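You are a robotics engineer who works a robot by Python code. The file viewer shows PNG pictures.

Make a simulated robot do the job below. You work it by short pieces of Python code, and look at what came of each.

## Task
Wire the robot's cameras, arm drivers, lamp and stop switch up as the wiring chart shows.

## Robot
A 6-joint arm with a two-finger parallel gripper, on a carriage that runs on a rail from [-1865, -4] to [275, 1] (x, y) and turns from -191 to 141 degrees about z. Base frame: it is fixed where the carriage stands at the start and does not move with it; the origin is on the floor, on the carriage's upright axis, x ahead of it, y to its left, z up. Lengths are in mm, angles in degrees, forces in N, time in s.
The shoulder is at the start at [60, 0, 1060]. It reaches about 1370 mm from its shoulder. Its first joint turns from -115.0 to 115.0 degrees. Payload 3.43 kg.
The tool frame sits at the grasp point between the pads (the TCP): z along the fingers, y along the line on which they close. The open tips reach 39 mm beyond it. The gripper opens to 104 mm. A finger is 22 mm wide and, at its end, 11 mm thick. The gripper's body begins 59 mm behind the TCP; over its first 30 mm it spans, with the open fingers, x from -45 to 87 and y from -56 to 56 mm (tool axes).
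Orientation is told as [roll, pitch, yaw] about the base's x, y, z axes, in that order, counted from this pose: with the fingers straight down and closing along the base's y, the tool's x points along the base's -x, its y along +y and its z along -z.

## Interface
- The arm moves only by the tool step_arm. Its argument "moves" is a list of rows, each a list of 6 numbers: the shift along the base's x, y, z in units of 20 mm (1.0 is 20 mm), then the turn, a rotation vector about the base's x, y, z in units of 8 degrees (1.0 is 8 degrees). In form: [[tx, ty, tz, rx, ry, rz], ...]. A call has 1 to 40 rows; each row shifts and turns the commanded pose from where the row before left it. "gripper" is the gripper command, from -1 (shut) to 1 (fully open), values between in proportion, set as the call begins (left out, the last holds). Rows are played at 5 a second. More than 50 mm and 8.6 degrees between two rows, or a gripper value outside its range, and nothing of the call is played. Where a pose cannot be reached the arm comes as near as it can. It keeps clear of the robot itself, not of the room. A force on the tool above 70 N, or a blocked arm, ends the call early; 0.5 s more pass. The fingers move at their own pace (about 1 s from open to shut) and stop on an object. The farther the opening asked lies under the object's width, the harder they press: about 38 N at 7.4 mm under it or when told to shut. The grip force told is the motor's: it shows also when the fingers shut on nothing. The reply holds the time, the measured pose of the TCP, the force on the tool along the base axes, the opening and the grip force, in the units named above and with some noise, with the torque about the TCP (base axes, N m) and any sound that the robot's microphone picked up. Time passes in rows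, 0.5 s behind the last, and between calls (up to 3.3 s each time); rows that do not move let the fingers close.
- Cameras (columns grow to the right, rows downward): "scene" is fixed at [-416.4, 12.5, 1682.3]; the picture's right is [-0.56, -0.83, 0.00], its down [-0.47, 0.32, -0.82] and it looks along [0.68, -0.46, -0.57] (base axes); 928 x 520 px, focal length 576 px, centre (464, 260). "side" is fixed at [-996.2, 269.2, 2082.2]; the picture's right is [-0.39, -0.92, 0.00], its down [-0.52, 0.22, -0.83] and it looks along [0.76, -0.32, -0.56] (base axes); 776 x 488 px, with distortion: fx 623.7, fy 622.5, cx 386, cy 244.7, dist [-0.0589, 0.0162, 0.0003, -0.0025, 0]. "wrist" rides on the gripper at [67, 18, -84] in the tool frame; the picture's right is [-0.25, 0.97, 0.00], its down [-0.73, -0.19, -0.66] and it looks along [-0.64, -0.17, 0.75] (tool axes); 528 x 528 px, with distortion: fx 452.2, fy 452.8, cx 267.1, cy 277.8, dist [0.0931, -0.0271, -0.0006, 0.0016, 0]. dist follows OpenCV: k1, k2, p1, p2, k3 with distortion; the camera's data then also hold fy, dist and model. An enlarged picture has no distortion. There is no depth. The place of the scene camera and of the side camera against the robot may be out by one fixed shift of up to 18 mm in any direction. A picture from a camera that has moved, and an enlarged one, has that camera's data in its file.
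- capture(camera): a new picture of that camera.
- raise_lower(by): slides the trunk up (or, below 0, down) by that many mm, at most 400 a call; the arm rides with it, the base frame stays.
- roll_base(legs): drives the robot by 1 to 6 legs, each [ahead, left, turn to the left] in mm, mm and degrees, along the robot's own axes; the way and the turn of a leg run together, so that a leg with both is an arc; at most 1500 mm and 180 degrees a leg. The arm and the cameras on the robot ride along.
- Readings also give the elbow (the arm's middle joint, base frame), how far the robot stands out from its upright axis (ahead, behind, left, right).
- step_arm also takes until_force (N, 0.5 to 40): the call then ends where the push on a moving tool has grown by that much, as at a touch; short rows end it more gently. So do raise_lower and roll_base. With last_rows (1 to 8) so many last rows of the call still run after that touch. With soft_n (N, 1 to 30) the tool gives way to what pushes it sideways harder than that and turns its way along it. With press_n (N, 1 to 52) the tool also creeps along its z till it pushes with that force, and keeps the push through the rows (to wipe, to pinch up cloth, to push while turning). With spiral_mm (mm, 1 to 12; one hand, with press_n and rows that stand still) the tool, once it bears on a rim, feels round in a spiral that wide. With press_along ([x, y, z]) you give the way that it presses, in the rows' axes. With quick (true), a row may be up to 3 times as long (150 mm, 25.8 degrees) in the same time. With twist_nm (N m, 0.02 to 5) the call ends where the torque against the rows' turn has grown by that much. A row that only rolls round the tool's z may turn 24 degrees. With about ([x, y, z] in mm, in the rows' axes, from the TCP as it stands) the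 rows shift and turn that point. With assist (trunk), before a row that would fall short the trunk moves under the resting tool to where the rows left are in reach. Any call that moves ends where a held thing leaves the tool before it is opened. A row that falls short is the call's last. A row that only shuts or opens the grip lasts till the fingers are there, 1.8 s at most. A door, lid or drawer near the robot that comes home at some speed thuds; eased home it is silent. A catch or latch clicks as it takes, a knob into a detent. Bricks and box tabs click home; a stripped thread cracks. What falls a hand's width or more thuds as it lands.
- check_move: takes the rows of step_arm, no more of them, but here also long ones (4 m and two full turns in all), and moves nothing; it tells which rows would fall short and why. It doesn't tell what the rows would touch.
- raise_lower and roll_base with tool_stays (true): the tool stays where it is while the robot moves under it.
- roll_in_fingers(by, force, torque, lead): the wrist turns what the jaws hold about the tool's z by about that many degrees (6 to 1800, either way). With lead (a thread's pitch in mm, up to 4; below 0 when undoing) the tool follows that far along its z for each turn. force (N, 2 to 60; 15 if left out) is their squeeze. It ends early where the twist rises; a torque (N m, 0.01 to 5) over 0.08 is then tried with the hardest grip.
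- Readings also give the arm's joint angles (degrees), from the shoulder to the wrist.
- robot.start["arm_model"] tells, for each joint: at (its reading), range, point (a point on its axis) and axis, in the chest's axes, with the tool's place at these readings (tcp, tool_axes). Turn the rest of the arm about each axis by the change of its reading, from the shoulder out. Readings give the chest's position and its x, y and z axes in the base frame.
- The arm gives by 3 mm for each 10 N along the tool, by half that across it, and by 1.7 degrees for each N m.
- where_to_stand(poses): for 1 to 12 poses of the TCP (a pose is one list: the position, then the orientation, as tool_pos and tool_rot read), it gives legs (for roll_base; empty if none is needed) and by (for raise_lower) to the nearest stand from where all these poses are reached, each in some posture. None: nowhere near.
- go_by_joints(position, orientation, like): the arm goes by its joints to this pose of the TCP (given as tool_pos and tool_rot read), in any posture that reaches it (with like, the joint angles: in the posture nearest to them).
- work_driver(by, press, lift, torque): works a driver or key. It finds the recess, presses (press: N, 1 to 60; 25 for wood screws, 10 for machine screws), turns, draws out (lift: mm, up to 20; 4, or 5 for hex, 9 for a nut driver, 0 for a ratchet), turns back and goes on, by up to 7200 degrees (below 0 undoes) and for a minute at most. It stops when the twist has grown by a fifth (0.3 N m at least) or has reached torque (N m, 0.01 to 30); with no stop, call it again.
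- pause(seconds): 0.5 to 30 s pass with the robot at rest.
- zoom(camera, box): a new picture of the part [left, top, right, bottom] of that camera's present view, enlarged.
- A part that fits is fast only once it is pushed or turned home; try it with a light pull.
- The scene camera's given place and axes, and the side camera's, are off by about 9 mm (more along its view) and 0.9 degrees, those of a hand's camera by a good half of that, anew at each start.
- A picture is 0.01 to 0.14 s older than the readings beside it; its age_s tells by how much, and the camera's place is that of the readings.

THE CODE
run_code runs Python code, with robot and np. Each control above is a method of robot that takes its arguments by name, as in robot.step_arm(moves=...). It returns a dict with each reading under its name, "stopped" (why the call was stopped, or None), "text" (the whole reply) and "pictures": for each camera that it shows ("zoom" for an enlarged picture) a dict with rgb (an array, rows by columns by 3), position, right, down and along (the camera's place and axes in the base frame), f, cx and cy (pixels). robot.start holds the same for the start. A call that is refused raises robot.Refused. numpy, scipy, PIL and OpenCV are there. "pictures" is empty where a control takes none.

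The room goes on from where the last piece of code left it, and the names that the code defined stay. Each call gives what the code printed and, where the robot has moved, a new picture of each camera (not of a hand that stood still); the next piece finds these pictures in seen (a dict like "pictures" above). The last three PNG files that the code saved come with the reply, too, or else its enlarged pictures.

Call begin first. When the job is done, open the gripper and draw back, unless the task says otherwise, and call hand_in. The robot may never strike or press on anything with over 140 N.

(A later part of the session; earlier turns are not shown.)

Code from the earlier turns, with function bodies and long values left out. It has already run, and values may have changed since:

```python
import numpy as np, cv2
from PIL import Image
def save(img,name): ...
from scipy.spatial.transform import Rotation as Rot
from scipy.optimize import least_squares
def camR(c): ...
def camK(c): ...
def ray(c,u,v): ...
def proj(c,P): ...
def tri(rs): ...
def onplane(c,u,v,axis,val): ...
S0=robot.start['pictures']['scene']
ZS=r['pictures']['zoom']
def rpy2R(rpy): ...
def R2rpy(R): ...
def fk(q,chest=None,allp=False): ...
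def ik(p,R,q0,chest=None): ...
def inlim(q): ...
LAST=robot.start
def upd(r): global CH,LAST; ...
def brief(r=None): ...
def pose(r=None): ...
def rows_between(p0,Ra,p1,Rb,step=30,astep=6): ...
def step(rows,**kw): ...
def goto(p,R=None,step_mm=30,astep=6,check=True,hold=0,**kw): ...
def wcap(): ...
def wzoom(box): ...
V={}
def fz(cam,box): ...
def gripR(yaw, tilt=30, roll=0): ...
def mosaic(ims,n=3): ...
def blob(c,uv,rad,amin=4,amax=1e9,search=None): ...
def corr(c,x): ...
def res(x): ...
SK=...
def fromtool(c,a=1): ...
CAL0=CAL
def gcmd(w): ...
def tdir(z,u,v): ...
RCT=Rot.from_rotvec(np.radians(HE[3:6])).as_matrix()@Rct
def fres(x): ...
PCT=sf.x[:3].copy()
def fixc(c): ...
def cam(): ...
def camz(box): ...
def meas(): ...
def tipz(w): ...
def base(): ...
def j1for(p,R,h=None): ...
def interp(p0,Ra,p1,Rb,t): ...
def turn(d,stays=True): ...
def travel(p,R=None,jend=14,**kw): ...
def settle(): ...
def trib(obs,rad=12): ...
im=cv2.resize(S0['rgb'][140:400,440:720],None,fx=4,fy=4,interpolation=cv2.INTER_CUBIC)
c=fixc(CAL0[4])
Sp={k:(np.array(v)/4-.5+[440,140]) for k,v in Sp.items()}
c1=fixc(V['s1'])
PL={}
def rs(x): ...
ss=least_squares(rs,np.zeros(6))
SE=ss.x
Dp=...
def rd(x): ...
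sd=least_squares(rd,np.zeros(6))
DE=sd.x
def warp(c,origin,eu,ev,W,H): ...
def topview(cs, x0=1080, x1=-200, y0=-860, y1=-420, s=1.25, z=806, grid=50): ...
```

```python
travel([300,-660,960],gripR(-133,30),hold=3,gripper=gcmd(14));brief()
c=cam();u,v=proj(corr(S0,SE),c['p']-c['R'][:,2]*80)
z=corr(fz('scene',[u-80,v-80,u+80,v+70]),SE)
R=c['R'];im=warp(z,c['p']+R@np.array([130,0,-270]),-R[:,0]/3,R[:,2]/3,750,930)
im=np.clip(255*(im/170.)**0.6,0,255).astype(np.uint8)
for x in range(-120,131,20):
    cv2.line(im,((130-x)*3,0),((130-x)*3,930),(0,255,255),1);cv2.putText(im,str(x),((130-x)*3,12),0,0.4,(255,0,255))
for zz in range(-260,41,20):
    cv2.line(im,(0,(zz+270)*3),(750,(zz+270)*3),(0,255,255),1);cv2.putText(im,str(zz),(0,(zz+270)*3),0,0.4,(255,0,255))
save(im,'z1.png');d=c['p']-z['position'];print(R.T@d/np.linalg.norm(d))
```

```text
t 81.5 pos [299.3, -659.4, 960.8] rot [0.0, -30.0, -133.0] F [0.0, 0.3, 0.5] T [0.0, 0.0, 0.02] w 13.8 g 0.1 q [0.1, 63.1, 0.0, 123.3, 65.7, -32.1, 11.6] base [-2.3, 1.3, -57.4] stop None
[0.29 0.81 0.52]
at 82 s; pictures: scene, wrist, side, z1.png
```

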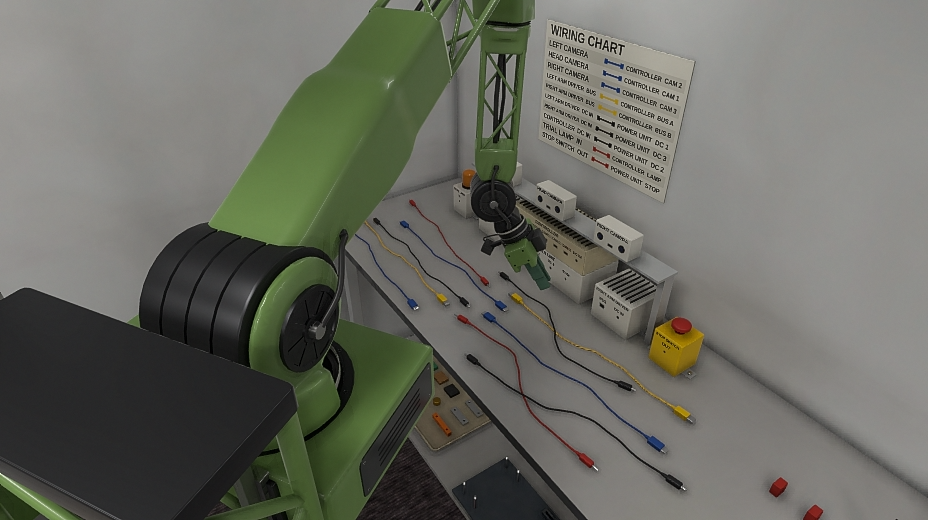

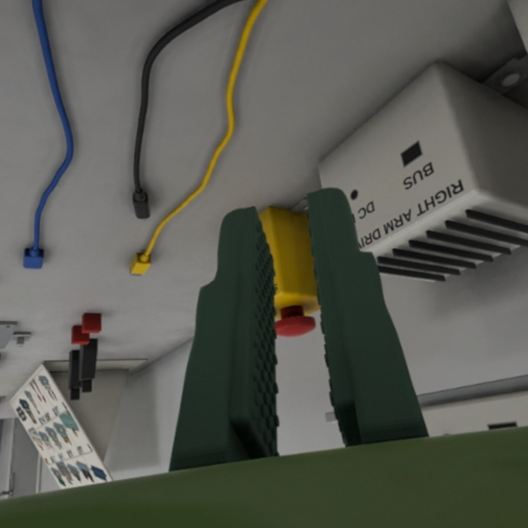

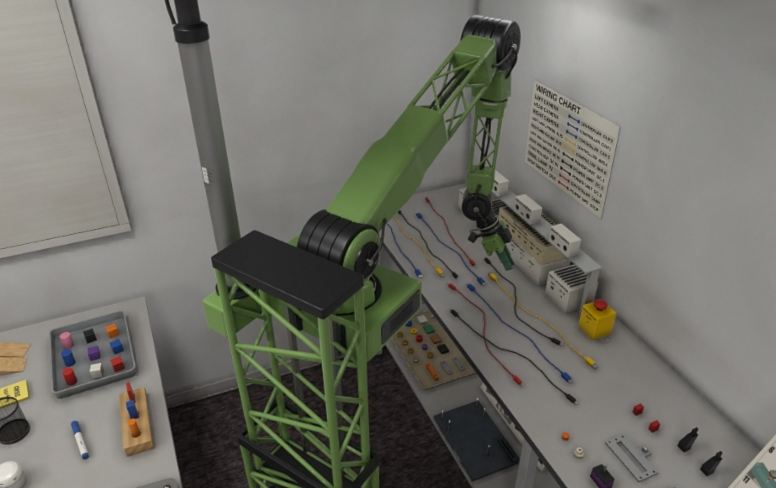

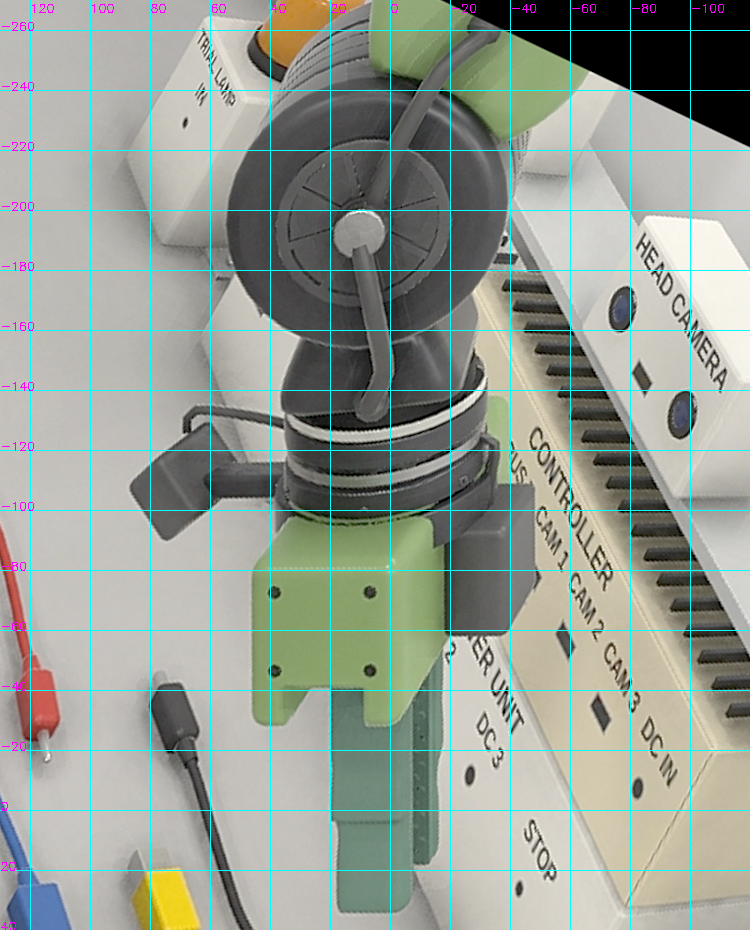

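```python
ZT=806.5
def hd(yaw): return np.array([np.cos(np.radians(yaw)),np.sin(np.radians(yaw)),0.])
def tcp_for(Lw,R,w): return np.array(Lw,float)-R@np.array([11,0,tipz(w)])
def travelR(p,R,yaws=None,**kw): return travel(p,R,**kw)
def zoom_at(P,half=60,c=None):
    c=c or cam();u,v=proj(c,P);u=np.clip(u,half,528-half);v=np.clip(v,half,528-half)
    return camz([u-half,v-half,u+half,v+half])
def bright(im,g=0.65,top=170.): return np.clip(255*(im/top)**g,0,255).astype(np.uint8)
def localtop(z,P,yaw,zc,s=10,hx=35,hy=25):
    a=hd(yaw);b=np.array([-a[1],a[0],0]);o=np.array([P[0],P[1],zc])-a*hx+b*hy
    im=bright(warp(z,o,a/s,-b/s,2*hx*s,2*hy*s));ov=im.copy()
    for i in range(-hx,hx+1,5): cv2.line(ov,((i+hx)*s,0),((i+hx)*s,2*hy*s),(0,255,255) if i else (255,0,255),1)
    for i in range(-hy,hy+1,5): cv2.line(ov,(0,(i+hy)*s),(2*hx*s,(i+hy)*s),(0,255,255) if i else (255,0,255),1)
    return cv2.addWeighted(im,0.75,ov,0.25,0)
travel([400,-660,940],gripR(-65,30),gripper=gcmd(30));brief()
R=gripR(0,30);travel(tcp_for([505,-728,ZT+55],R,30),R,hold=2);brief()
P=np.array([510,-728,ZT+5.5]);z=zoom_at(P,70);K1=z
save(bright(z['rgb'][::-1,::-1]),'z1.png');save(localtop(z,P,0,ZT+5.5),'z2.png')
```

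```text
t 84.4 pos [400.9, -661.3, 940.6] rot [-0.2, -29.8, -65.1] F [-0.3, 0.7, -0.3] T [-0.01, 0.01, -0.01] w 29.6 g 0.1 q [0.6, 65.0, 0.0, 125.4, 5.8, -40.1, 1.9] base [-2.3, 1.3, -57.4] stop None
t 87.3 pos [500.3, -727.8, 889.2] rot [0.3, -30.2, -0.2] F [-0.2, -0.3, -0.7] T [0.02, 0.01, 0.02] w 29.6 g 0.0 q [4.8, 70.4, 0.0, 102.5, -74.6, -27.6, 14.3] base [-2.3, 1.3, -57.4] stop None
at 87 s; pictures: scene, wrist, side, z1.png, z2.png
```

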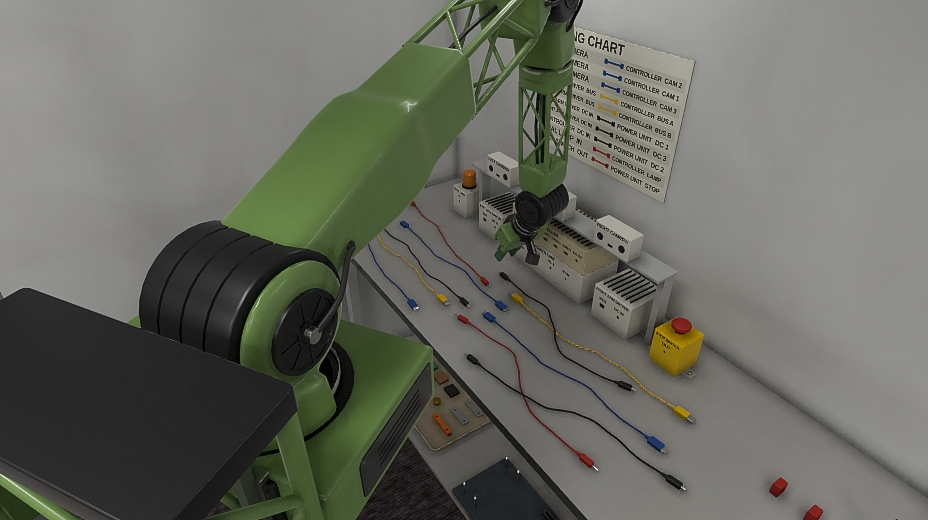

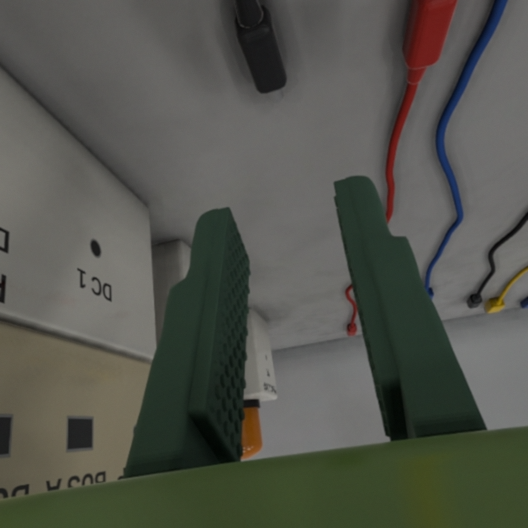

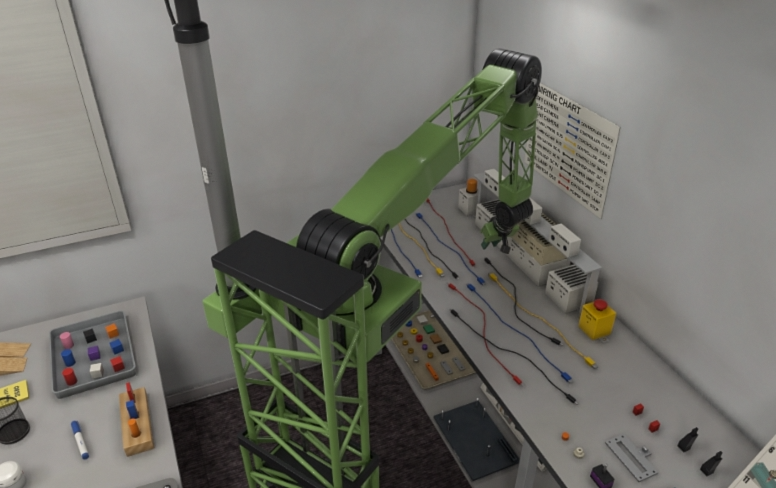

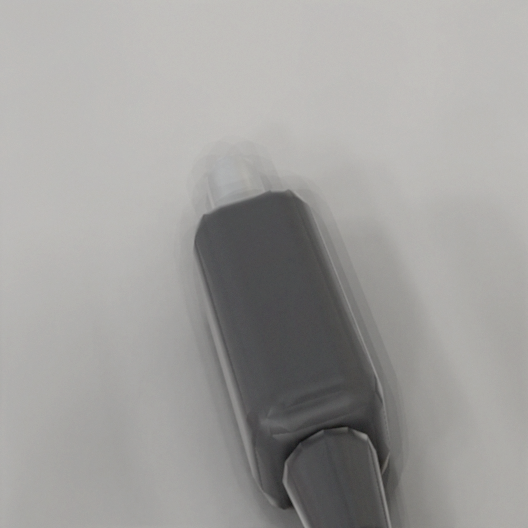

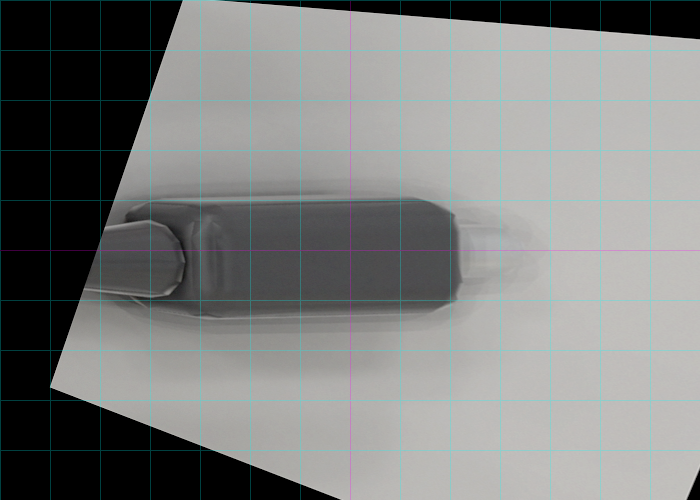

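```python
def Lnow(c=None):
    c=c or cam();return c['p']+c['R']@np.array([11,0,tipz(LAST['grip_width'])])
def shift(d,n=1,hold=0,**kw):
    return step([list(np.array(d,float)/n/20)+[0,0,0]]*n+[[0]*6]*hold,**kw)
R=gripR(0,30);goto(tcp_for([575,-722,ZT+12],R,30),R,hold=2);brief();print(Lnow())
r=shift([0,0,-20],20,until_force=2);print(r['text']);print(Lnow())
r=settle();brief();print(Lnow())
shift([0,0,0.5],1,2);brief();print(Lnow())
shift([0,0,0.5],1,2);brief();print(Lnow())
shift([0,0,0.5],1,2);brief();print(Lnow())
shift([0,0,60],3,1);brief()
```

```text
t 88.6 pos [573.9, -723.0, 844.0] rot [-0.1, -30.0, 0.1] F [-0.4, -0.4, 0.4] T [-0.03, -0.02, 0.0] w 29.6 g 0.0 q [0.0, 74.6, 0.0, 95.9, -73.4, -26.0, 18.3] base [-2.3, 1.3, -57.4] stop None
[ 576.33 -723.68  817.91]
time: 92.9
tool_pos: [573.4, -723.3, 829.8]
tool_rot: [-0.1, -30.1, 0.1]
ft_force: [-0.1, 0.2, 0.2]
torque: [0.0, 0.03, 0.01]
grip_width: 29.6
grasp_force: 0.0
joint angles: [-0.1, 75.9, 0.0, 94.9, -72.6, -26.1, 17.4]
elbow: [399.7, -622.0, 1463.4]
joints allow a turn about the tool's z of: [150.0, -190.0]
trunk travel left (down, up): [-952.0, 38.0]
robot x, y, heading: [-2.3, 1.3, -57.4]
stands out: [960.0, 1244.0, 498.0, 1837.0]
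chest position: [-0.5, 1.1, 1337.0]
chest axes: [[0.5411, -0.841, 0.0], [0.841, 0.5411, 0.0], [0.0, 0.0, 1.0]]
stopped in row 19: the force on the tool changed by as much as was asked; the commanded pose now lies on the row's line, as far along as the tool got
[ 576.13 -722.48  800.92]
t 93.4 pos [573.4, -723.3, 829.8] rot [-0.1, -30.1, 0.2] F [-0.1, -0.2, -0.7] T [-0.02, 0.01, -0.01] w 29.6 g 0.1 q [-0.1, 75.9, 0.0, 94.9, -72.6, -26.1, 17.4] base [-2.3, 1.3, -57.4] stop None
[ 576.13 -722.48  800.93]
t 94.1 pos [573.4, -723.3, 829.8] rot [-0.1, -30.0, 0.2] F [-1.1, 0.4, 0.1] T [0.01, 0.0, -0.02] w 29.6 g 0.1 q [-0.1, 75.9, 0.0, 94.9, -72.6, -26.1, 17.4] base [-2.3, 1.3, -57.4] stop None
[ 576.13 -722.49  800.93]
t 94.8 pos [573.3, -722.2, 830.0] rot [-0.1, -30.0, 0.2] F [-0.3, -0.4, 0.1] T [-0.01, 0.0, 0.01] w 29.6 g 0.1 q [-0.1, 75.8, 0.0, 95.0, -72.6, -26.1, 17.4] base [-2.3, 1.3, -57.4] stop None
[ 576.35 -723.41  803.2 ]
t 95.5 pos [574.2, -723.5, 831.0] rot [-0.1, -30.0, 0.2] F [0.5, -0.5, -0.6] T [-0.01, 0.03, -0.02] w 29.6 g 0.1 q [-0.1, 75.7, 0.0, 95.1, -72.7, -26.1, 17.5] base [-2.3, 1.3, -57.4] stop None
[ 576.25 -723.03  803.79]
t 96.6 pos [573.9, -721.7, 889.2] rot [-0.2, -30.1, 0.0] F [-0.2, 0.0, 0.2] T [-0.01, 0.03, 0.0] w 29.6 g 0.1 q [-0.1, 71.0, 0.0, 98.2, -75.7, -25.7, 20.9] base [-2.3, 1.3, -57.4] stop None
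at 97 s; pictures: scene, wrist, side
```

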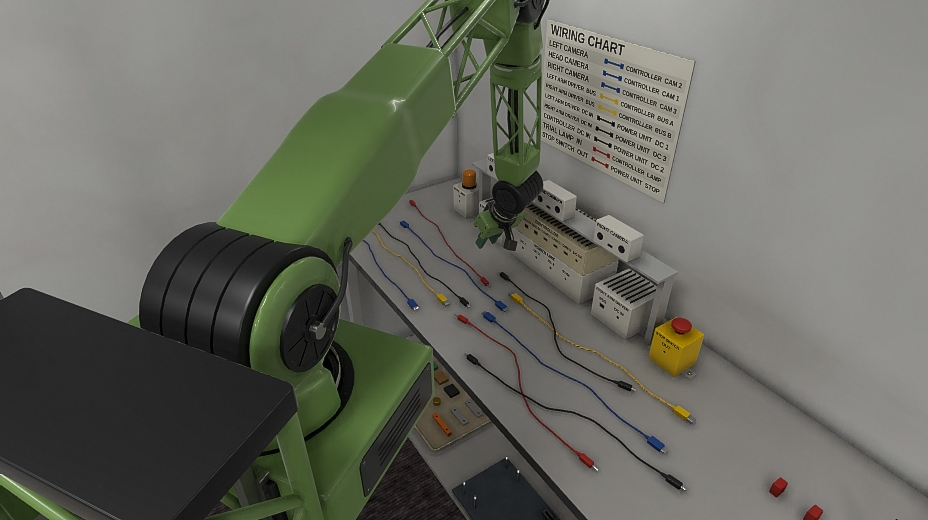

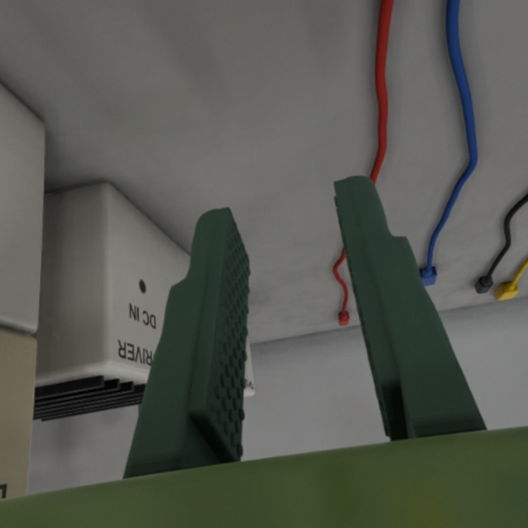

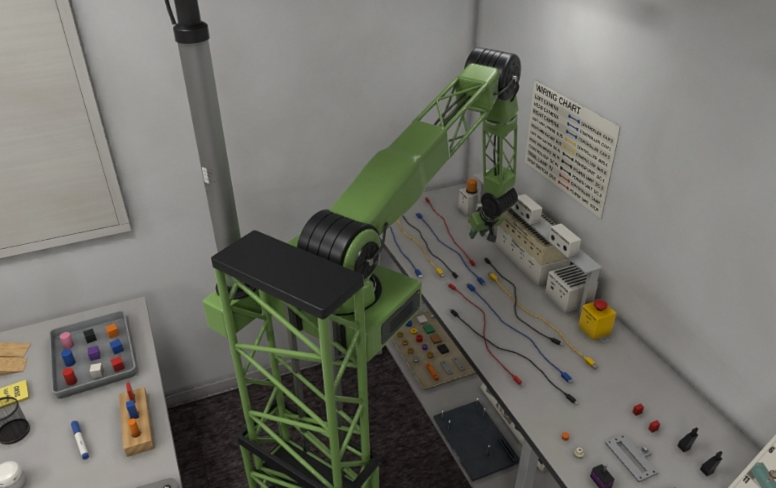

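```python
ZT=802.5
PP={'k':(510,-728),'y':(420,-698),'r':(517,-673),'b':(420,-650)}
SV={k:[] for k in PP}
travel([500,-650,930],gripR(-60,30),gripper=1)
for p,R in [([470,-625,900],gripR(-90,15)),([470,-590,850],gripR(-90,35))]:
    travel(p,R,hold=3);brief();c=cam()
    for k,P in PP.items():
        SV[k].append(zoom_at([P[0],P[1],ZT+5],70,c))
save(mosaic([bright(SV[k][i]['rgb'][::-1,::-1]) for i in (0,1) for k in PP],4),'z1.png')
save(mosaic([localtop(SV[k][0],PP[k],180,ZT+5.5) for k in PP],2),'z2.png')
```

```text
t 101.6 pos [471.2, -624.8, 900.5] rot [-0.3, -15.4, -90.2] F [0.1, 0.1, 0.4] T [0.01, 0.01, 0.01] w 103.9 g 0.0 q [-7.6, 66.6, 0.0, 115.7, 36.9, -17.2, 4.0] base [-2.3, 1.3, -57.4] stop None
t 103.0 pos [469.5, -590.9, 850.1] rot [0.1, -35.0, -89.9] F [0.2, 0.3, -0.1] T [0.01, -0.01, 0.02] w 103.9 g 0.0 q [-13.6, 74.0, 0.0, 120.7, 34.7, -46.4, 14.9] base [-2.3, 1.3, -57.4] stop None
at 103 s; pictures: scene, wrist, side, z2.png
```

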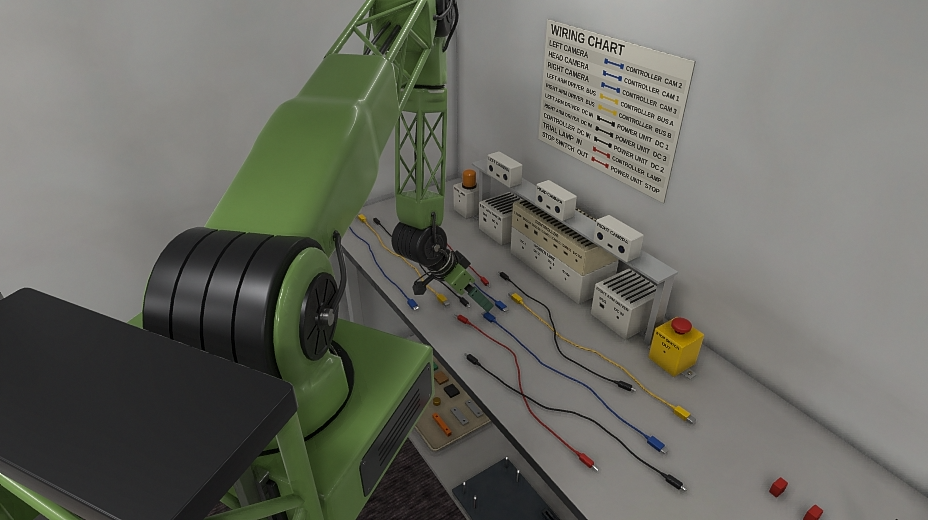

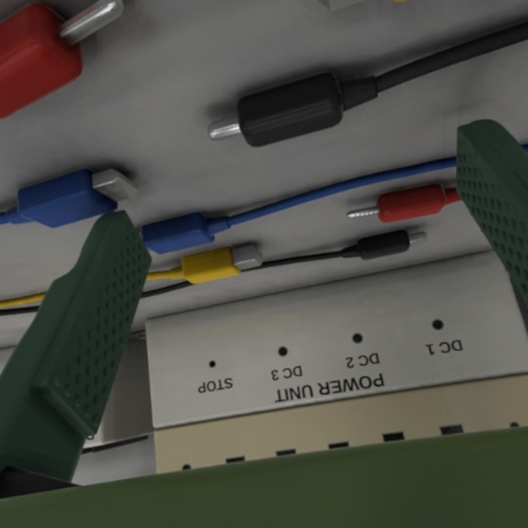

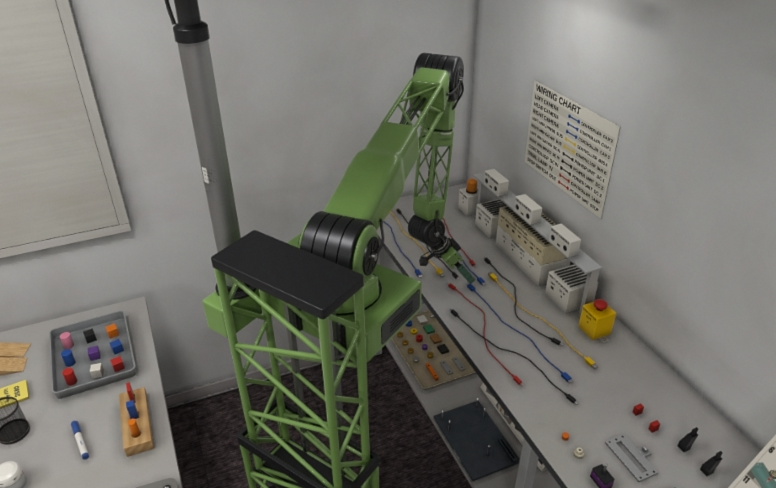

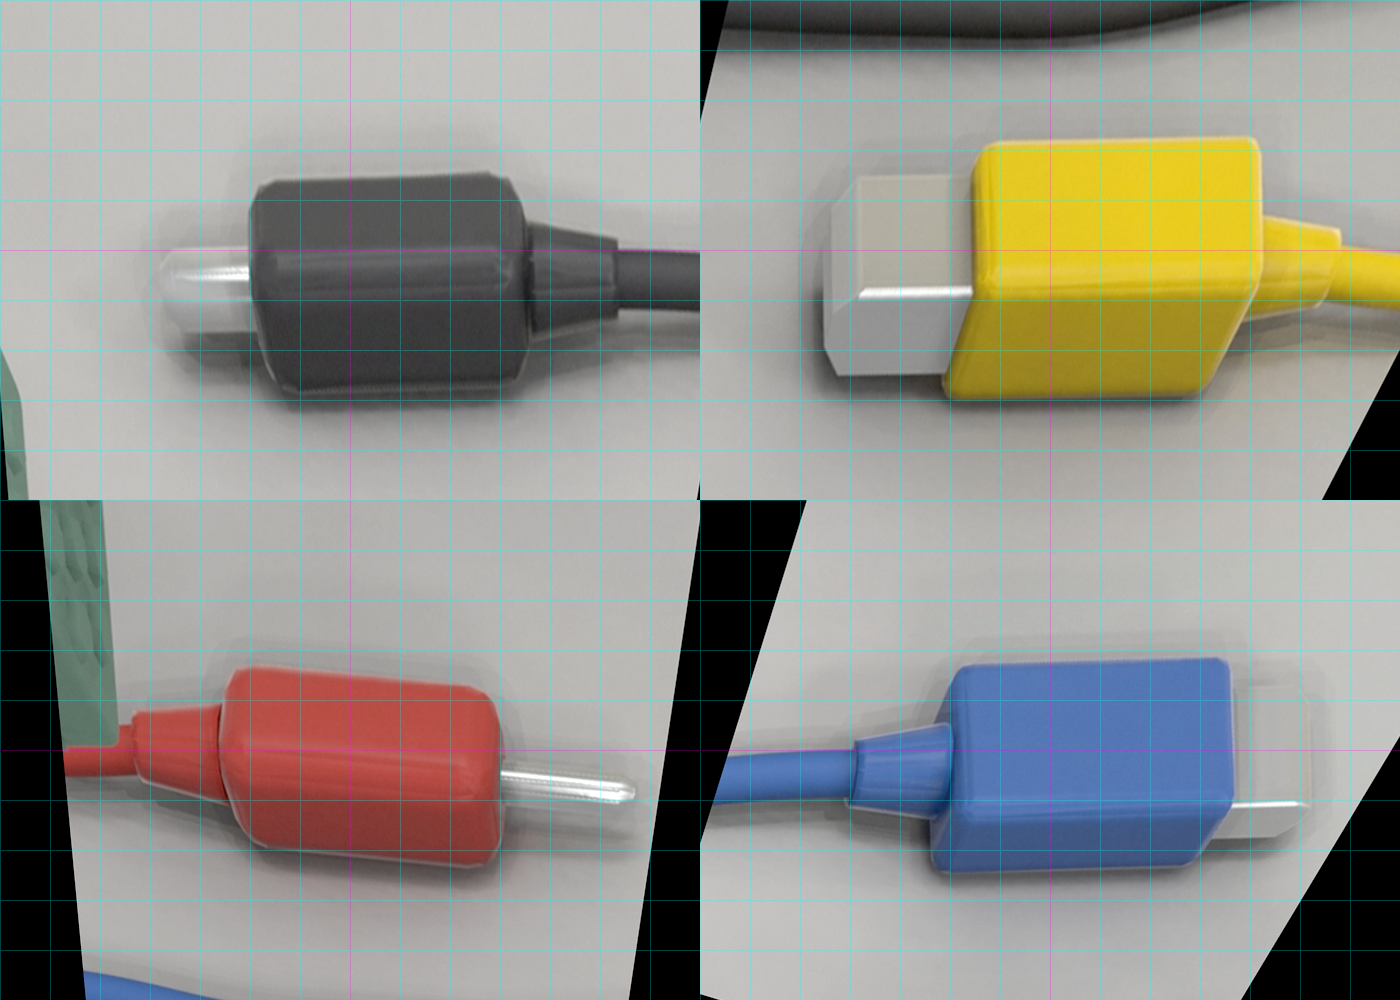

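```python
from scipy import ndimage as ndi
from scipy.spatial import ConvexHull
def cmask(im,k):
    f=cv2.GaussianBlur(im,(0,0),0.8).astype(float);r,g,b=f[...,0],f[...,1],f[...,2];m=f.mean(2)+1e-6
    if k=='r': M=(r-np.maximum(g,b))/m>0.45
    elif k=='y': M=((np.minimum(r,g)-b)/m>0.4)&(r>g*0.98)
    elif k=='b': M=(b-np.maximum(r,g))/m>0.28
    elif k=='g': M=((g-r)/m>0.25)&(g>b*1.02)
    else:
        bg=np.percentile(m,75);M=(m<0.50*bg)&((f.max(2)-f.min(2))<0.22*m+3)
    M=cv2.morphologyEx(M.astype(np.uint8),cv2.MORPH_CLOSE,np.ones((7,7)))
    return ndi.binary_fill_holes(M) if k!='g' else M>0
def sdf(M): return ndi.distance_transform_edt(~M)-ndi.distance_transform_edt(M)+np.where(M,0.5,-0.5)
def pj(c,P):
    q=(P-c['position'])@camR(c).T;return np.c_[q[:,0]/q[:,2]*c['f']+c['cx'],q[:,1]/q[:,2]*c.get('fy',c['f'])+c['cy']]
DIM={'k':dict(L=27,W=12,H=12,r=2.5,N=10,nw=5.5,nh=5.5),'r':dict(L=27,W=11,H=11,r=2.5,N=13.5,nw=3.5,nh=3.5),'y':dict(L=27,W=16,H=13,r=1.3,N=13,nw=11.7,nh=8),'b':dict(L=28,W=16,H=9,r=1.3,N=9,nw=12,nh=4.5)}
_s=np.array([[np.cos(a)*np.cos(b),np.sin(a)*np.cos(b),np.sin(b)] for a in np.linspace(0,2*np.pi,16,endpoint=False) for b in np.linspace(-np.pi/2,np.pi/2,9)])
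_c=np.array([[i,j,k] for i in(-1,1) for j in(-1,1) for k in(-1,1)],float)
def body_pts(D): return ((_c*(np.array([D['L'],D['W'],D['H']])/2-D['r']))[:,None]+_s*D['r']).reshape(-1,3)
def ring(x,ry,rz=None): return np.array([[x,ry*np.cos(a),(rz or ry)*np.sin(a)] for a in np.linspace(0,2*np.pi,16,endpoint=False)])
def relief_pts(D): return np.vstack([ring(-D['L']/2,4.3),ring(-D['L']/2-9,3.2),ring(-D['L']/2-25,4)])
def nose_pts(D,k):
    if k in 'kr': return np.vstack([ring(D['L']/2,D['nw']/2),ring(D['L']/2+D['N']-1,D['nw']/2)])
    return np.array([[x,j*D['nw']/2,l*D['nh']/2] for x in (D['L']/2,D['L']/2+D['N']-1) for j in(-1,1) for l in(-1,1)])
def hull(uv): return uv[ConvexHull(uv).vertices]
def outline(uv,n=120):
    h=hull(uv);cen=h.mean(0)*0+uv.mean(0);E=ConvexHull(h).equations
    a=np.linspace(0,2*np.pi,n,endpoint=False);d=np.c_[np.cos(a),np.sin(a)]
    den=d@E[:,:2].T;num=-(E[:,:2]@cen+E[:,2]);t=np.where(den>1e-9,num/np.maximum(den,1e-9),1e9).min(1)
    return cen+d*t[:,None]
def inside(h,p,m=0):
    E=ConvexHull(h).equations;return (p@E[:,:2].T+E[:,2]).max(1)<m
def prep(c,k):
    M=cmask(c['rgb'],k);G=cv2.morphologyEx(cmask(c['rgb'],'g').astype(np.uint8),cv2.MORPH_OPEN,np.ones((5,5)))
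    return sdf(M),cv2.dilate(G,np.ones((11,11)))>0
def sil_valid(c,pr,D,C,Rp):
    o=outline(pj(c,C+body_pts(D)@Rp.T));H,W=pr[0].shape
    ok=(o[:,0]>2)&(o[:,0]<W-3)&(o[:,1]>2)&(o[:,1]<H-3)&~inside(pj(c,C+relief_pts(D)@Rp.T),o,6)
    oi=np.clip(o.round().astype(int),0,[W-1,H-1]);return ok&~pr[1][oi[:,1],oi[:,0]]
def sil_res(c,pr,D,C,Rp,ok):
    o=outline(pj(c,C+body_pts(D)@Rp.T));sc=c['f']/((C-c['position'])@c['along'])
    return ndi.map_coordinates(pr[0],[o[:,1],o[:,0]],order=1,mode='nearest')/sc*ok
def Rz(y,p=0,r=0): return Rot.from_euler('ZYX',[y,-p,r],degrees=True).as_matrix()
def draw(c,k,C,Rp,im=None):
    D=DIM[k];im=bright(c['rgb']).copy() if im is None else im
    for pts,col in ((body_pts(D),(0,255,0)),(nose_pts(D,k),(255,0,255))):
        cv2.polylines(im,[(hull(pj(c,C+pts@Rp.T))*16).round().astype(np.int32)],True,col,1,cv2.LINE_AA,4)
    return im
ims=[]
for k,yaw in (('k',2),('y',2),('r',176),('b',182)):
    cs=SV[k]+([K1] if k=='k' else []);prs=[prep(c,k) for c in cs];D=dict(DIM[k])
    x=np.r_[PP[k][0],PP[k][1]+2.5,yaw,D['L'],D['W'],D['H'],D['r'],np.zeros(3*len(cs))]
    for it in range(4):
        def un(x): 
            D.update(L=x[3],W=x[4],H=x[5],r=x[6]);return np.array([x[0],x[1],ZT+x[5]/2]),Rz(x[2])
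        C,Rp=un(x);oks=[sil_valid(c,pr,D,C+x[7+3*i:10+3*i],Rp) for i,(c,pr) in enumerate(zip(cs,prs))]
        def f(x):
            C,Rp=un(x);return np.r_[np.concatenate([sil_res(c,pr,D,C+x[7+3*i:10+3*i],Rp,ok) for i,(c,pr,ok) in enumerate(zip(cs,prs,oks))]),x[7:]*0.5]
        s_=least_squares(f,x,loss='cauchy',f_scale=[1.5,0.6,0.3,0.2][it],diff_step=None);x=s_.x
    print(k,x,np.median(np.abs(s_.fun)));C,Rp=un(x);DIM[k].update(D)
    ims+=[draw(c,k,C+x[7+3*i:10+3*i],Rp)[::-1,::-1] for i,c in enumerate(cs[:2])]
save(mosaic(ims,4),'z1.png')
```

```text
k [ 506.34 -728.89    1.93   26.54   12.35   10.28    1.2    -0.25    5.41    0.08    0.09   -0.04   -1.02    0.1     0.01    0.63] 0.052064324357339764
y [ 414.52 -695.14    1.38   24.39   12.96   12.24    0.      0.2     0.1     0.01   -1.37   -0.09    1.37] 0.03818321696528671
r [ 515.24 -671.11  174.78   26.62   10.83   11.37    2.59    0.14    0.08   -0.02   -0.14   -0.08    1.05] 0.028682457279359336
b [ 416.7  -648.68  181.86   27.47   15.47    9.62    1.71    0.21   -0.12   -0.08   -0.72    0.12    1.33] 0.023897819007554503
at 103 s; pictures: none, as the robot has not moved
```

```python
def save(img,name):
    img=np.ascontiguousarray(img);m=max(img.shape[:2])
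    if m>1600: img=cv2.resize(img,None,fx=1600/m,fy=1600/m,interpolation=cv2.INTER_AREA)
    Image.fromarray(img).save(name)
save(mosaic(ims,4),'z1.png')
```

```text
at 103 s; pictures: z1.png
```

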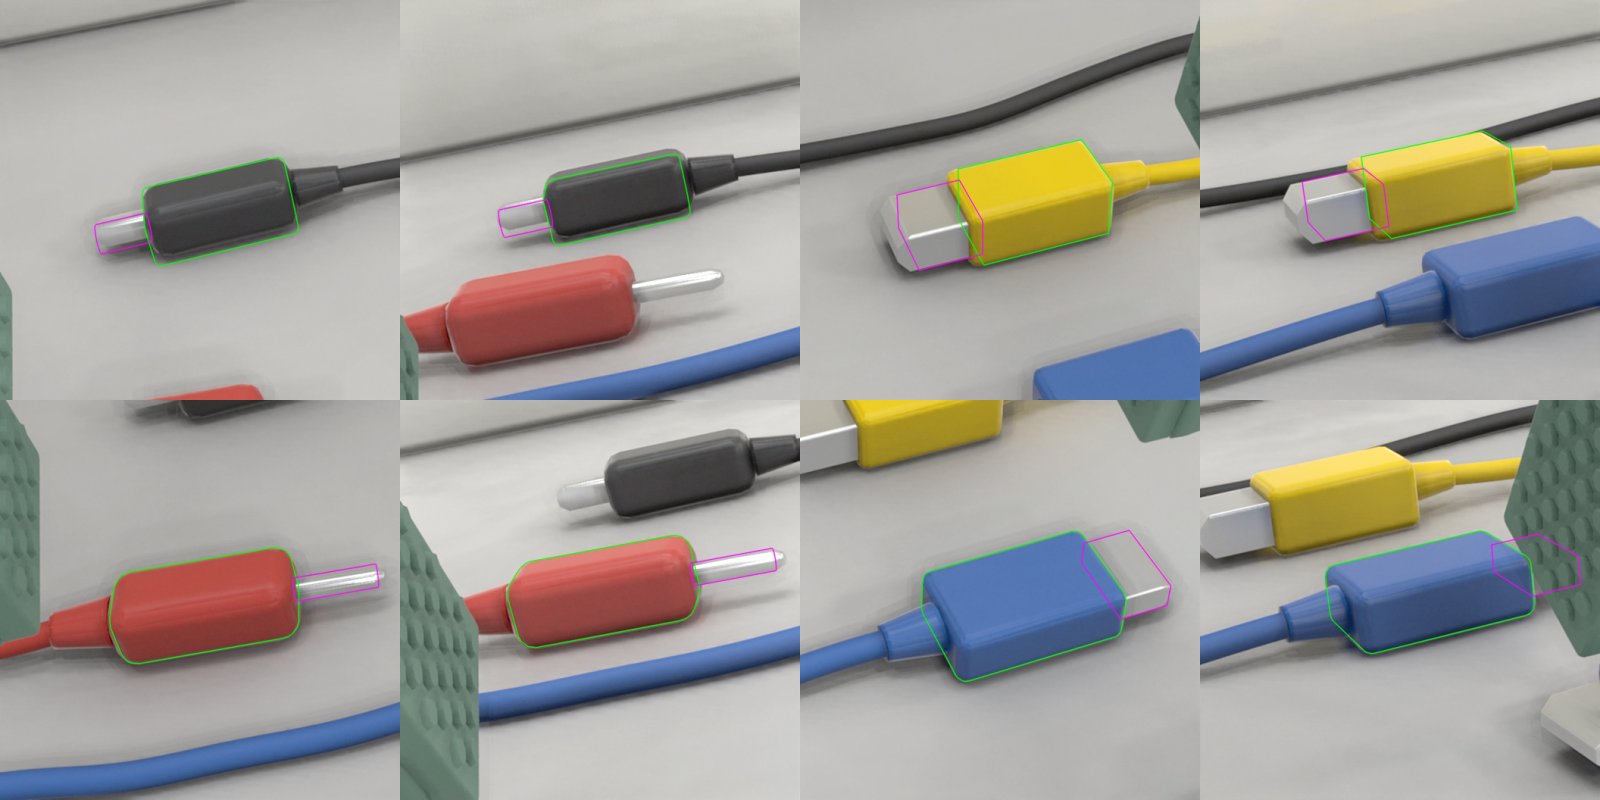

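```python
def score_img(im,k):
    f=cv2.GaussianBlur(im.astype(np.float32),(0,0),1.0);r,g,b=f[...,0],f[...,1],f[...,2];m=f.mean(2)+3
    if k=='r': return np.clip((r-np.maximum(g,b))/m,0,0.9)
    if k=='y': return np.clip((np.minimum(r,g)-b)/m,0,0.9)*(r>g*0.95)
    if k=='b': return np.clip((b-np.maximum(r,g))/m,0,0.6)
    return -m/60.
def prep(c,k):
    G=cv2.morphologyEx(cmask(c['rgb'],'g').astype(np.uint8),cv2.MORPH_OPEN,np.ones((5,5)))
    return score_img(c['rgb'],k),cv2.dilate(G,np.ones((11,11)))>0
def edges(c,pr,D,C,Rp,rng):
    o=outline(pj(c,C+body_pts(D)@Rp.T));ok=sil_valid(c,pr,D,C,Rp)
    t=np.roll(o,-1,0)-np.roll(o,1,0);n=np.c_[t[:,1],-t[:,0]];n/=np.linalg.norm(n,axis=1)[:,None]
    sc=c['f']/((C-c['position'])@c['along']);ss=np.arange(-rng*sc,rng*sc+.1,0.5)
    P=o[:,None]+n[:,None]*ss[None,:,None]
    v=ndi.map_coordinates(pr[0],[P[...,1],P[...,0]],order=1,mode='nearest');g=-np.gradient(v,axis=1)
    gm=ndi.map_coordinates(pr[1].astype(float),[P[...,1],P[...,0]],order=0,mode='nearest');g[gm>0]=0
    j=g.argmax(1);gg=g.max(1);ok=ok&(gg>0.012)&(j>0)&(j<len(ss)-1)
    return P[np.arange(len(o)),j][ok],sc
def edge_res(c,D,C,Rp,E):
    pts,sc=E
    if len(pts)==0: return np.zeros(0)
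    Q=ConvexHull(pj(c,C+body_pts(D)@Rp.T)).equations
    return (pts@Q[:,:2].T+Q[:,2]).max(1)/sc
ims=[]
for k,x0_ in (('k',[507,-726,2,26.6,12,12,2.5]),('y',[416,-695.5,1.4,27,15,13,1.5]),('r',[515.2,-671.1,174.8,26.6,11,11,2.5]),('b',[416.7,-648.7,181.9,27.5,15.5,9.6,1.7])):
    cs=SV[k]+([K1] if k=='k' else []);prs=[prep(c,k) for c in cs];D=dict(DIM[k])
    x=np.r_[x0_,np.zeros(3*len(cs))]
    for rng in (4,3,2,1,0.6,0.6):
        def un(x): 
            D.update(L=x[3],W=x[4],H=x[5],r=x[6]);return np.array([x[0],x[1],ZT+x[5]/2]),Rz(x[2])
        C,Rp=un(x);Es=[edges(c,pr,D,C+x[7+3*i:10+3*i],Rp,rng) for i,(c,pr) in enumerate(zip(cs,prs))]
        def f(x):
            C,Rp=un(x);return np.r_[np.concatenate([edge_res(c,D,C+x[7+3*i:10+3*i],Rp,E) for i,(c,E) in enumerate(zip(cs,Es))]),x[7:]*0.3]
        s_=least_squares(f,x,loss='soft_l1',f_scale=0.15);x=s_.x
    print(k,x,np.median(np.abs(s_.fun)));C,Rp=un(x);DIM[k].update(D)
    ims+=[draw(c,k,C+x[7+3*i:10+3*i],Rp)[::-1,::-1] for i,c in enumerate(cs[:2])]
save(mosaic(ims,4),'z1.png')
```

```text
k [ 506.21 -725.88    1.53   26.41   11.16   12.34    2.37   -0.4     3.9     0.37   -0.19   -0.     -0.38    3.27   -3.38   -3.14] 0.0442953362764155
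y [ 414.31 -695.3     1.45   25.08   12.65   12.14    0.      0.56   -0.14   -0.33   -0.56    0.14    1.52] 0.04010744303951744
r [ 515.33 -671.4   174.73   26.27   10.38   11.28    2.37    0.12    0.17   -0.18   -0.12   -0.17    0.99] 0.03177935970244716
b [ 416.36 -648.84  181.8    27.36   15.37    9.55    1.72    0.39   -0.23   -0.37   -0.39    0.23    1.41] 0.026961072778682323
at 103 s; pictures: z1.png
```

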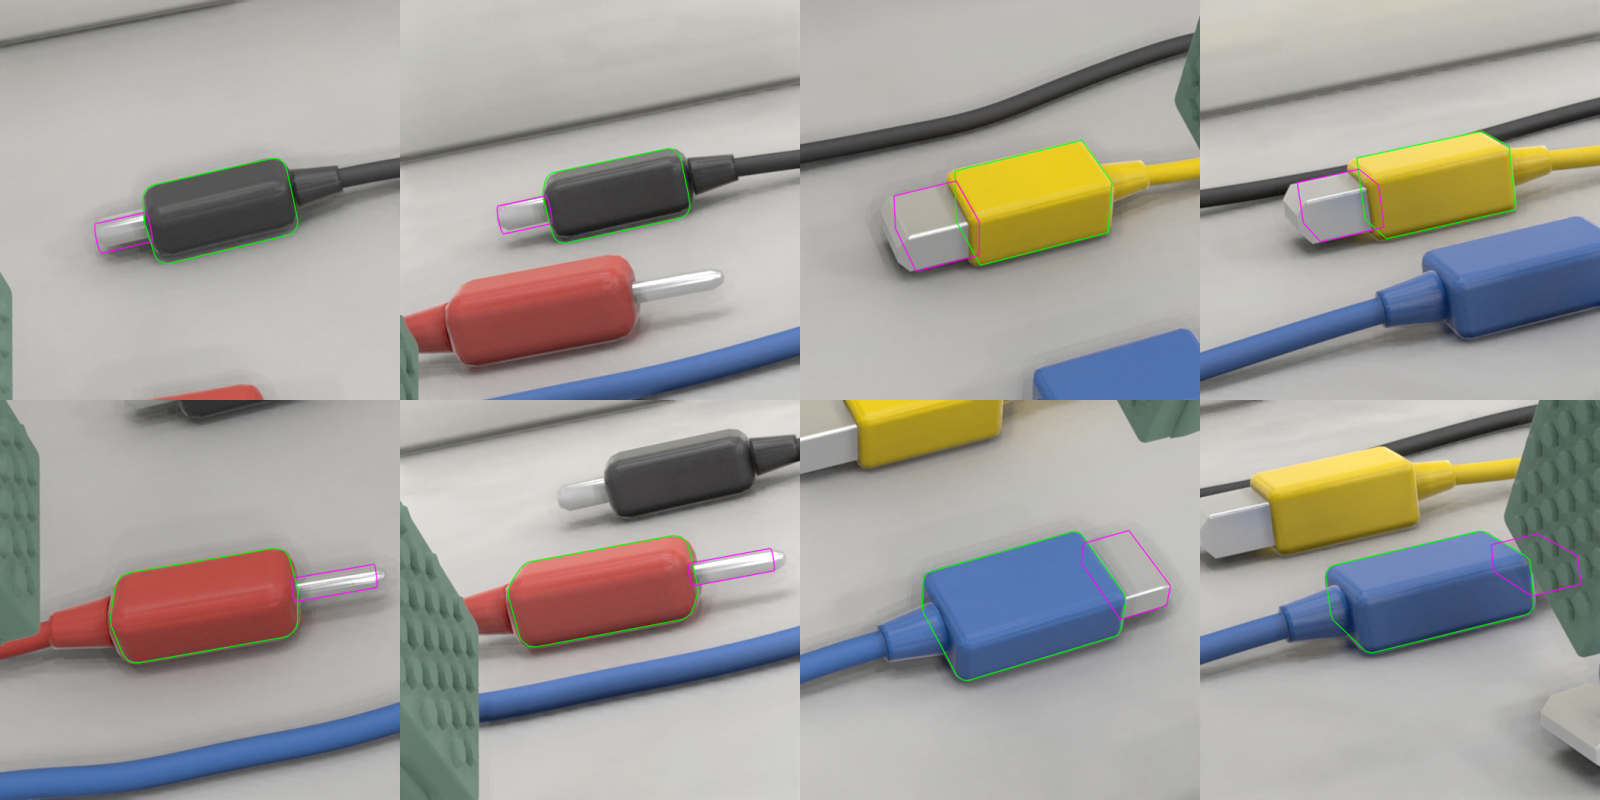

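```python
DIM={'k':dict(L=26.5,W=11.5,H=11.5,r=2.4,N=10,nw=5.5,nh=5.5),'r':dict(L=26.4,W=10.7,H=10.7,r=2.4,N=14.5,nw=3.5,nh=3.5),'y':dict(L=27,W=14.5,H=12.5,r=1.4,N=14,nw=11.7,nh=8.5),'b':dict(L=27.4,W=15.4,H=9.5,r=1.7,N=9,nw=12,nh=4.5)}
def init_center(c,k,guess):
    D=DIM[k];G=np.array([guess[0],guess[1],ZT+D['H']/2]);sc=c['f']/((G-c['position'])@c['along'])
    M=cmask(c['rgb'],k);n=int(sc*9.0)|1
    M=cv2.morphologyEx(M.astype(np.uint8),cv2.MORPH_OPEN,cv2.getStructuringElement(cv2.MORPH_ELLIPSE,(n,n)))
    nn,lab,st,cen=cv2.connectedComponentsWithStats(M);best=None
    for i in range(1,nn):
        P=onplane(c,*cen[i],2,G[2]);d=np.linalg.norm(P-G)
        if st[i,4]>60*sc*sc and (best is None or d<best[0]): best=(d,P)
    return None if best is None or best[0]>22 else best[1]
def fit_table(c,k,guess,init=True,rngs=(3,2,1.2,0.7,0.5),zs=0.6):
    D=DIM[k];pr=prep(c,k);g=list(guess);best=None
    if init:
        P=init_center(c,k,guess)
        if P is not None: g[:2]=P[:2]
    for dy,da in ([(0,0),(-8,1.5),(8,1.5),(0,2.5)] if init else [(0,0)]):
        x=np.array([g[0],g[1],ZT+D['H']/2,g[2]+dy],float);x[:2]+=da*hd(g[2])[:2]
        for rng in rngs:
            E=edges(c,pr,D,x[:3],Rz(x[3]),rng)
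            s_=least_squares(lambda x:np.r_[edge_res(c,D,x[:3],Rz(x[3]),E),(x[2]-ZT-D['H']/2)/zs],x,loss='soft_l1',f_scale=0.2);x=s_.x
        sc=int((np.abs(s_.fun[:-1])<0.25).sum())
        if best is None or sc>best[0]: best=(sc,x)
    return best[1],best[0]
DB=23.0
def Lgrasp(k,x): return np.array([x[0],x[1],ZT])+hd(x[3])*(DIM[k]['L']/2-DB+0.7)
def moveL(Lw,R,c=None,w=None,**kw):
    c=c or cam();w=LAST['grip_width'] if w is None else w
    dR=R@c['R'].T;p0,Ra=pose()
    return goto(p0+tcp_for(Lw,R,w)-c['p'],dR@Ra,**kw)
def hover(k,guess,w=None,tilt=30):
    w=w or DIM[k]['W']+12;R=gripR(guess[2],tilt);x=[guess[0],guess[1],0,guess[2]]
    travel(tcp_for(Lgrasp(k,x)+[0,0,42]-hd(guess[2])*18,R,w),R,hold=2,gripper=gcmd(w),jend=12)
def look(k,guess,init=True,half=75):
    z=zoom_at([guess[0],guess[1],ZT+5],half);x,sc=fit_table(z,k,guess,init);print('fit',x,sc)
    return x,sc,draw(z,k,x[:3],Rz(x[3]))[::-1,::-1]
travel([480,-660,900],gripR(-40,30),gripper=gcmd(24))
k='k';hover(k,(507,-728,2));x,sc,i1=look(k,(507,-728,2))
R=gripR(x[3]);moveL(Lgrasp(k,x)+[0,0,17],R,hold=2);brief()
x2,sc,i2=look(k,x[[0,1,3]],False);print(Lnow(),Lgrasp(k,x2))
save(np.hstack([i1,i2]),'z1.png')
```

```text
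fit [ 509.18 -727.26  806.45    1.09] 99
t 108.3 pos [497.5, -727.9, 844.7] rot [-0.2, -30.5, 0.9] F [-0.4, 1.2, 0.5] T [0.0, 0.01, 0.0] w 23.5 g 0.1 q [5.0, 74.0, 0.0, 100.5, -72.0, -28.3, 10.1] base [-2.4, 1.3, -57.4] stop None
fit [ 511.21 -727.91  806.12    0.54] 59
[ 500.38 -728.11  820.68] [ 502.16 -727.99  802.5 ]
at 108 s; pictures: scene, wrist, side, z1.png
```

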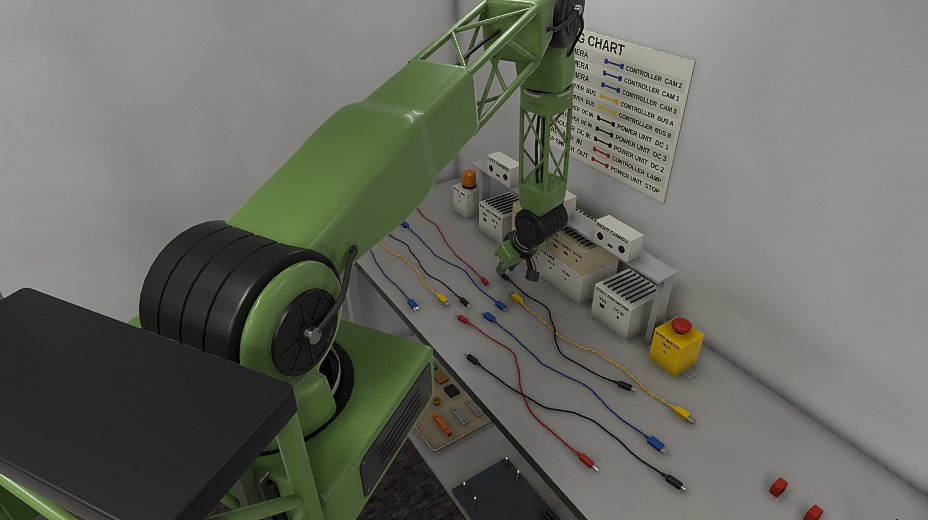

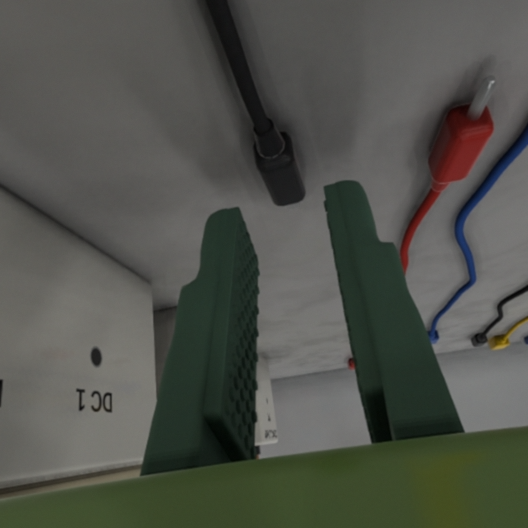

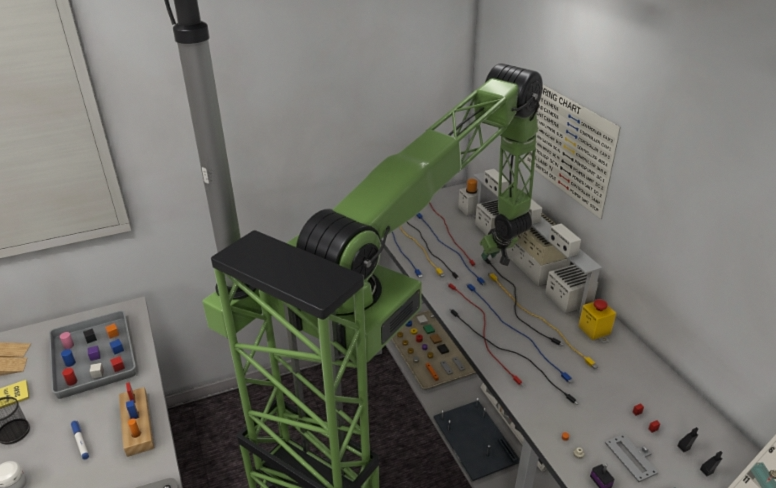

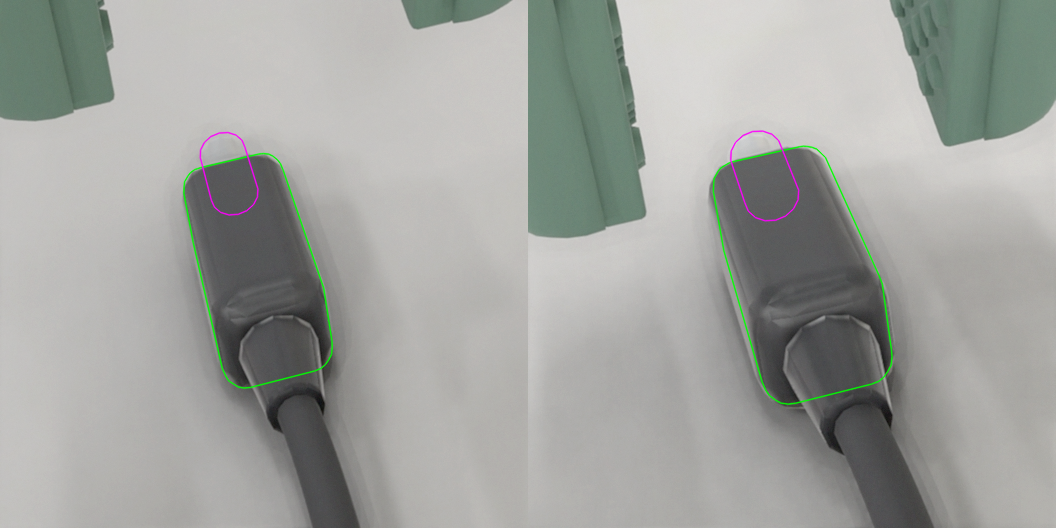

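```python
DIM['k'].update(W=11.2,H=11.2)
def look(k,guess,init=True,half=75):
    z=zoom_at([guess[0],guess[1],ZT+5],half);x,sc=fit_table(z,k,guess,init,zs=0.15);print('fit',x,sc)
    return x,sc,draw(z,k,x[:3],Rz(x[3]))[::-1,::-1],z
def descend_close(k,x,z):
    W=DIM[k]['W'];R=gripR(x[3])
    moveL(Lgrasp(k,x)+[0,0,5],R,c=z,w=W+6,step_mm=6,hold=2,gripper=gcmd(W+6.5),until_force=4)
    if LAST['stopped']: brief();raise RuntimeError('early touch')
    r=shift([0,0,-10],10,until_force=2);Lt=Lnow();print('touch',r['stopped'] is not None,Lt)
    if abs(Lt[2]-ZT)>2.6: raise RuntimeError('touch at odd height')
    shift([0,0,-1.2],1,1);print('preload',LAST['ft_force'])
    step([[0]*6]*3,gripper=-1);print('closed',LAST['grip_width'],LAST['grasp_force'],LAST['ft_force'])
    c=cam();Ct=c['R'].T@(x[:3]-c['p']);print('plug in tool',Ct,'L',Lnow(c));return Ct
x,sc,i1,z=look(k,x[[0,1,3]],False)
Ct=descend_close(k,x,z)
shift([0,0,25],3,1);brief()
RP0=gripR(0).T   # plug axes in the tool frame, level grip
def toolcam(z):
    d=dict(z);d['position']=PCT.copy();d['right'],d['down'],d['along']=RCT;return d
def handzoom(): 
    return toolcam(camz([212,130,352,270]))
hz=handzoom()
Lt=np.array([11,0,tipz(LAST['grip_width'])]);Cn=Lt+RP0@np.array([DB-DIM[k]['L']/2,0,DIM[k]['H']/2]);print(Cn)
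save(np.hstack([bright(hz['rgb'])[::-1,::-1],draw(hz,k,Cn,RP0)[::-1,::-1]]),'z1.png')
```

```text
fit [ 507.99 -727.59  808.09    0.67] 68
touch True [ 499.23 -727.96  801.94]
preload [0.3, 0.3, 1.9]
closed 12.0 37.8 [0.9, -0.7, 1.9]
plug in tool [-0.59  0.33 21.99] L [ 497.87 -728.    802.42]
t 114.0 pos [497.0, -726.9, 849.9] rot [0.1, -30.1, 0.3] F [-0.3, 0.2, 0.0] T [-0.01, 0.04, 0.0] w 12.0 g 38.0 q [5.0, 73.5, 0.0, 100.9, -72.1, -27.9, 10.9] base [-2.3, 1.3, -57.4] stop None
[-0.24  0.   21.86]
at 114 s; pictures: scene, wrist, side, z1.png
```

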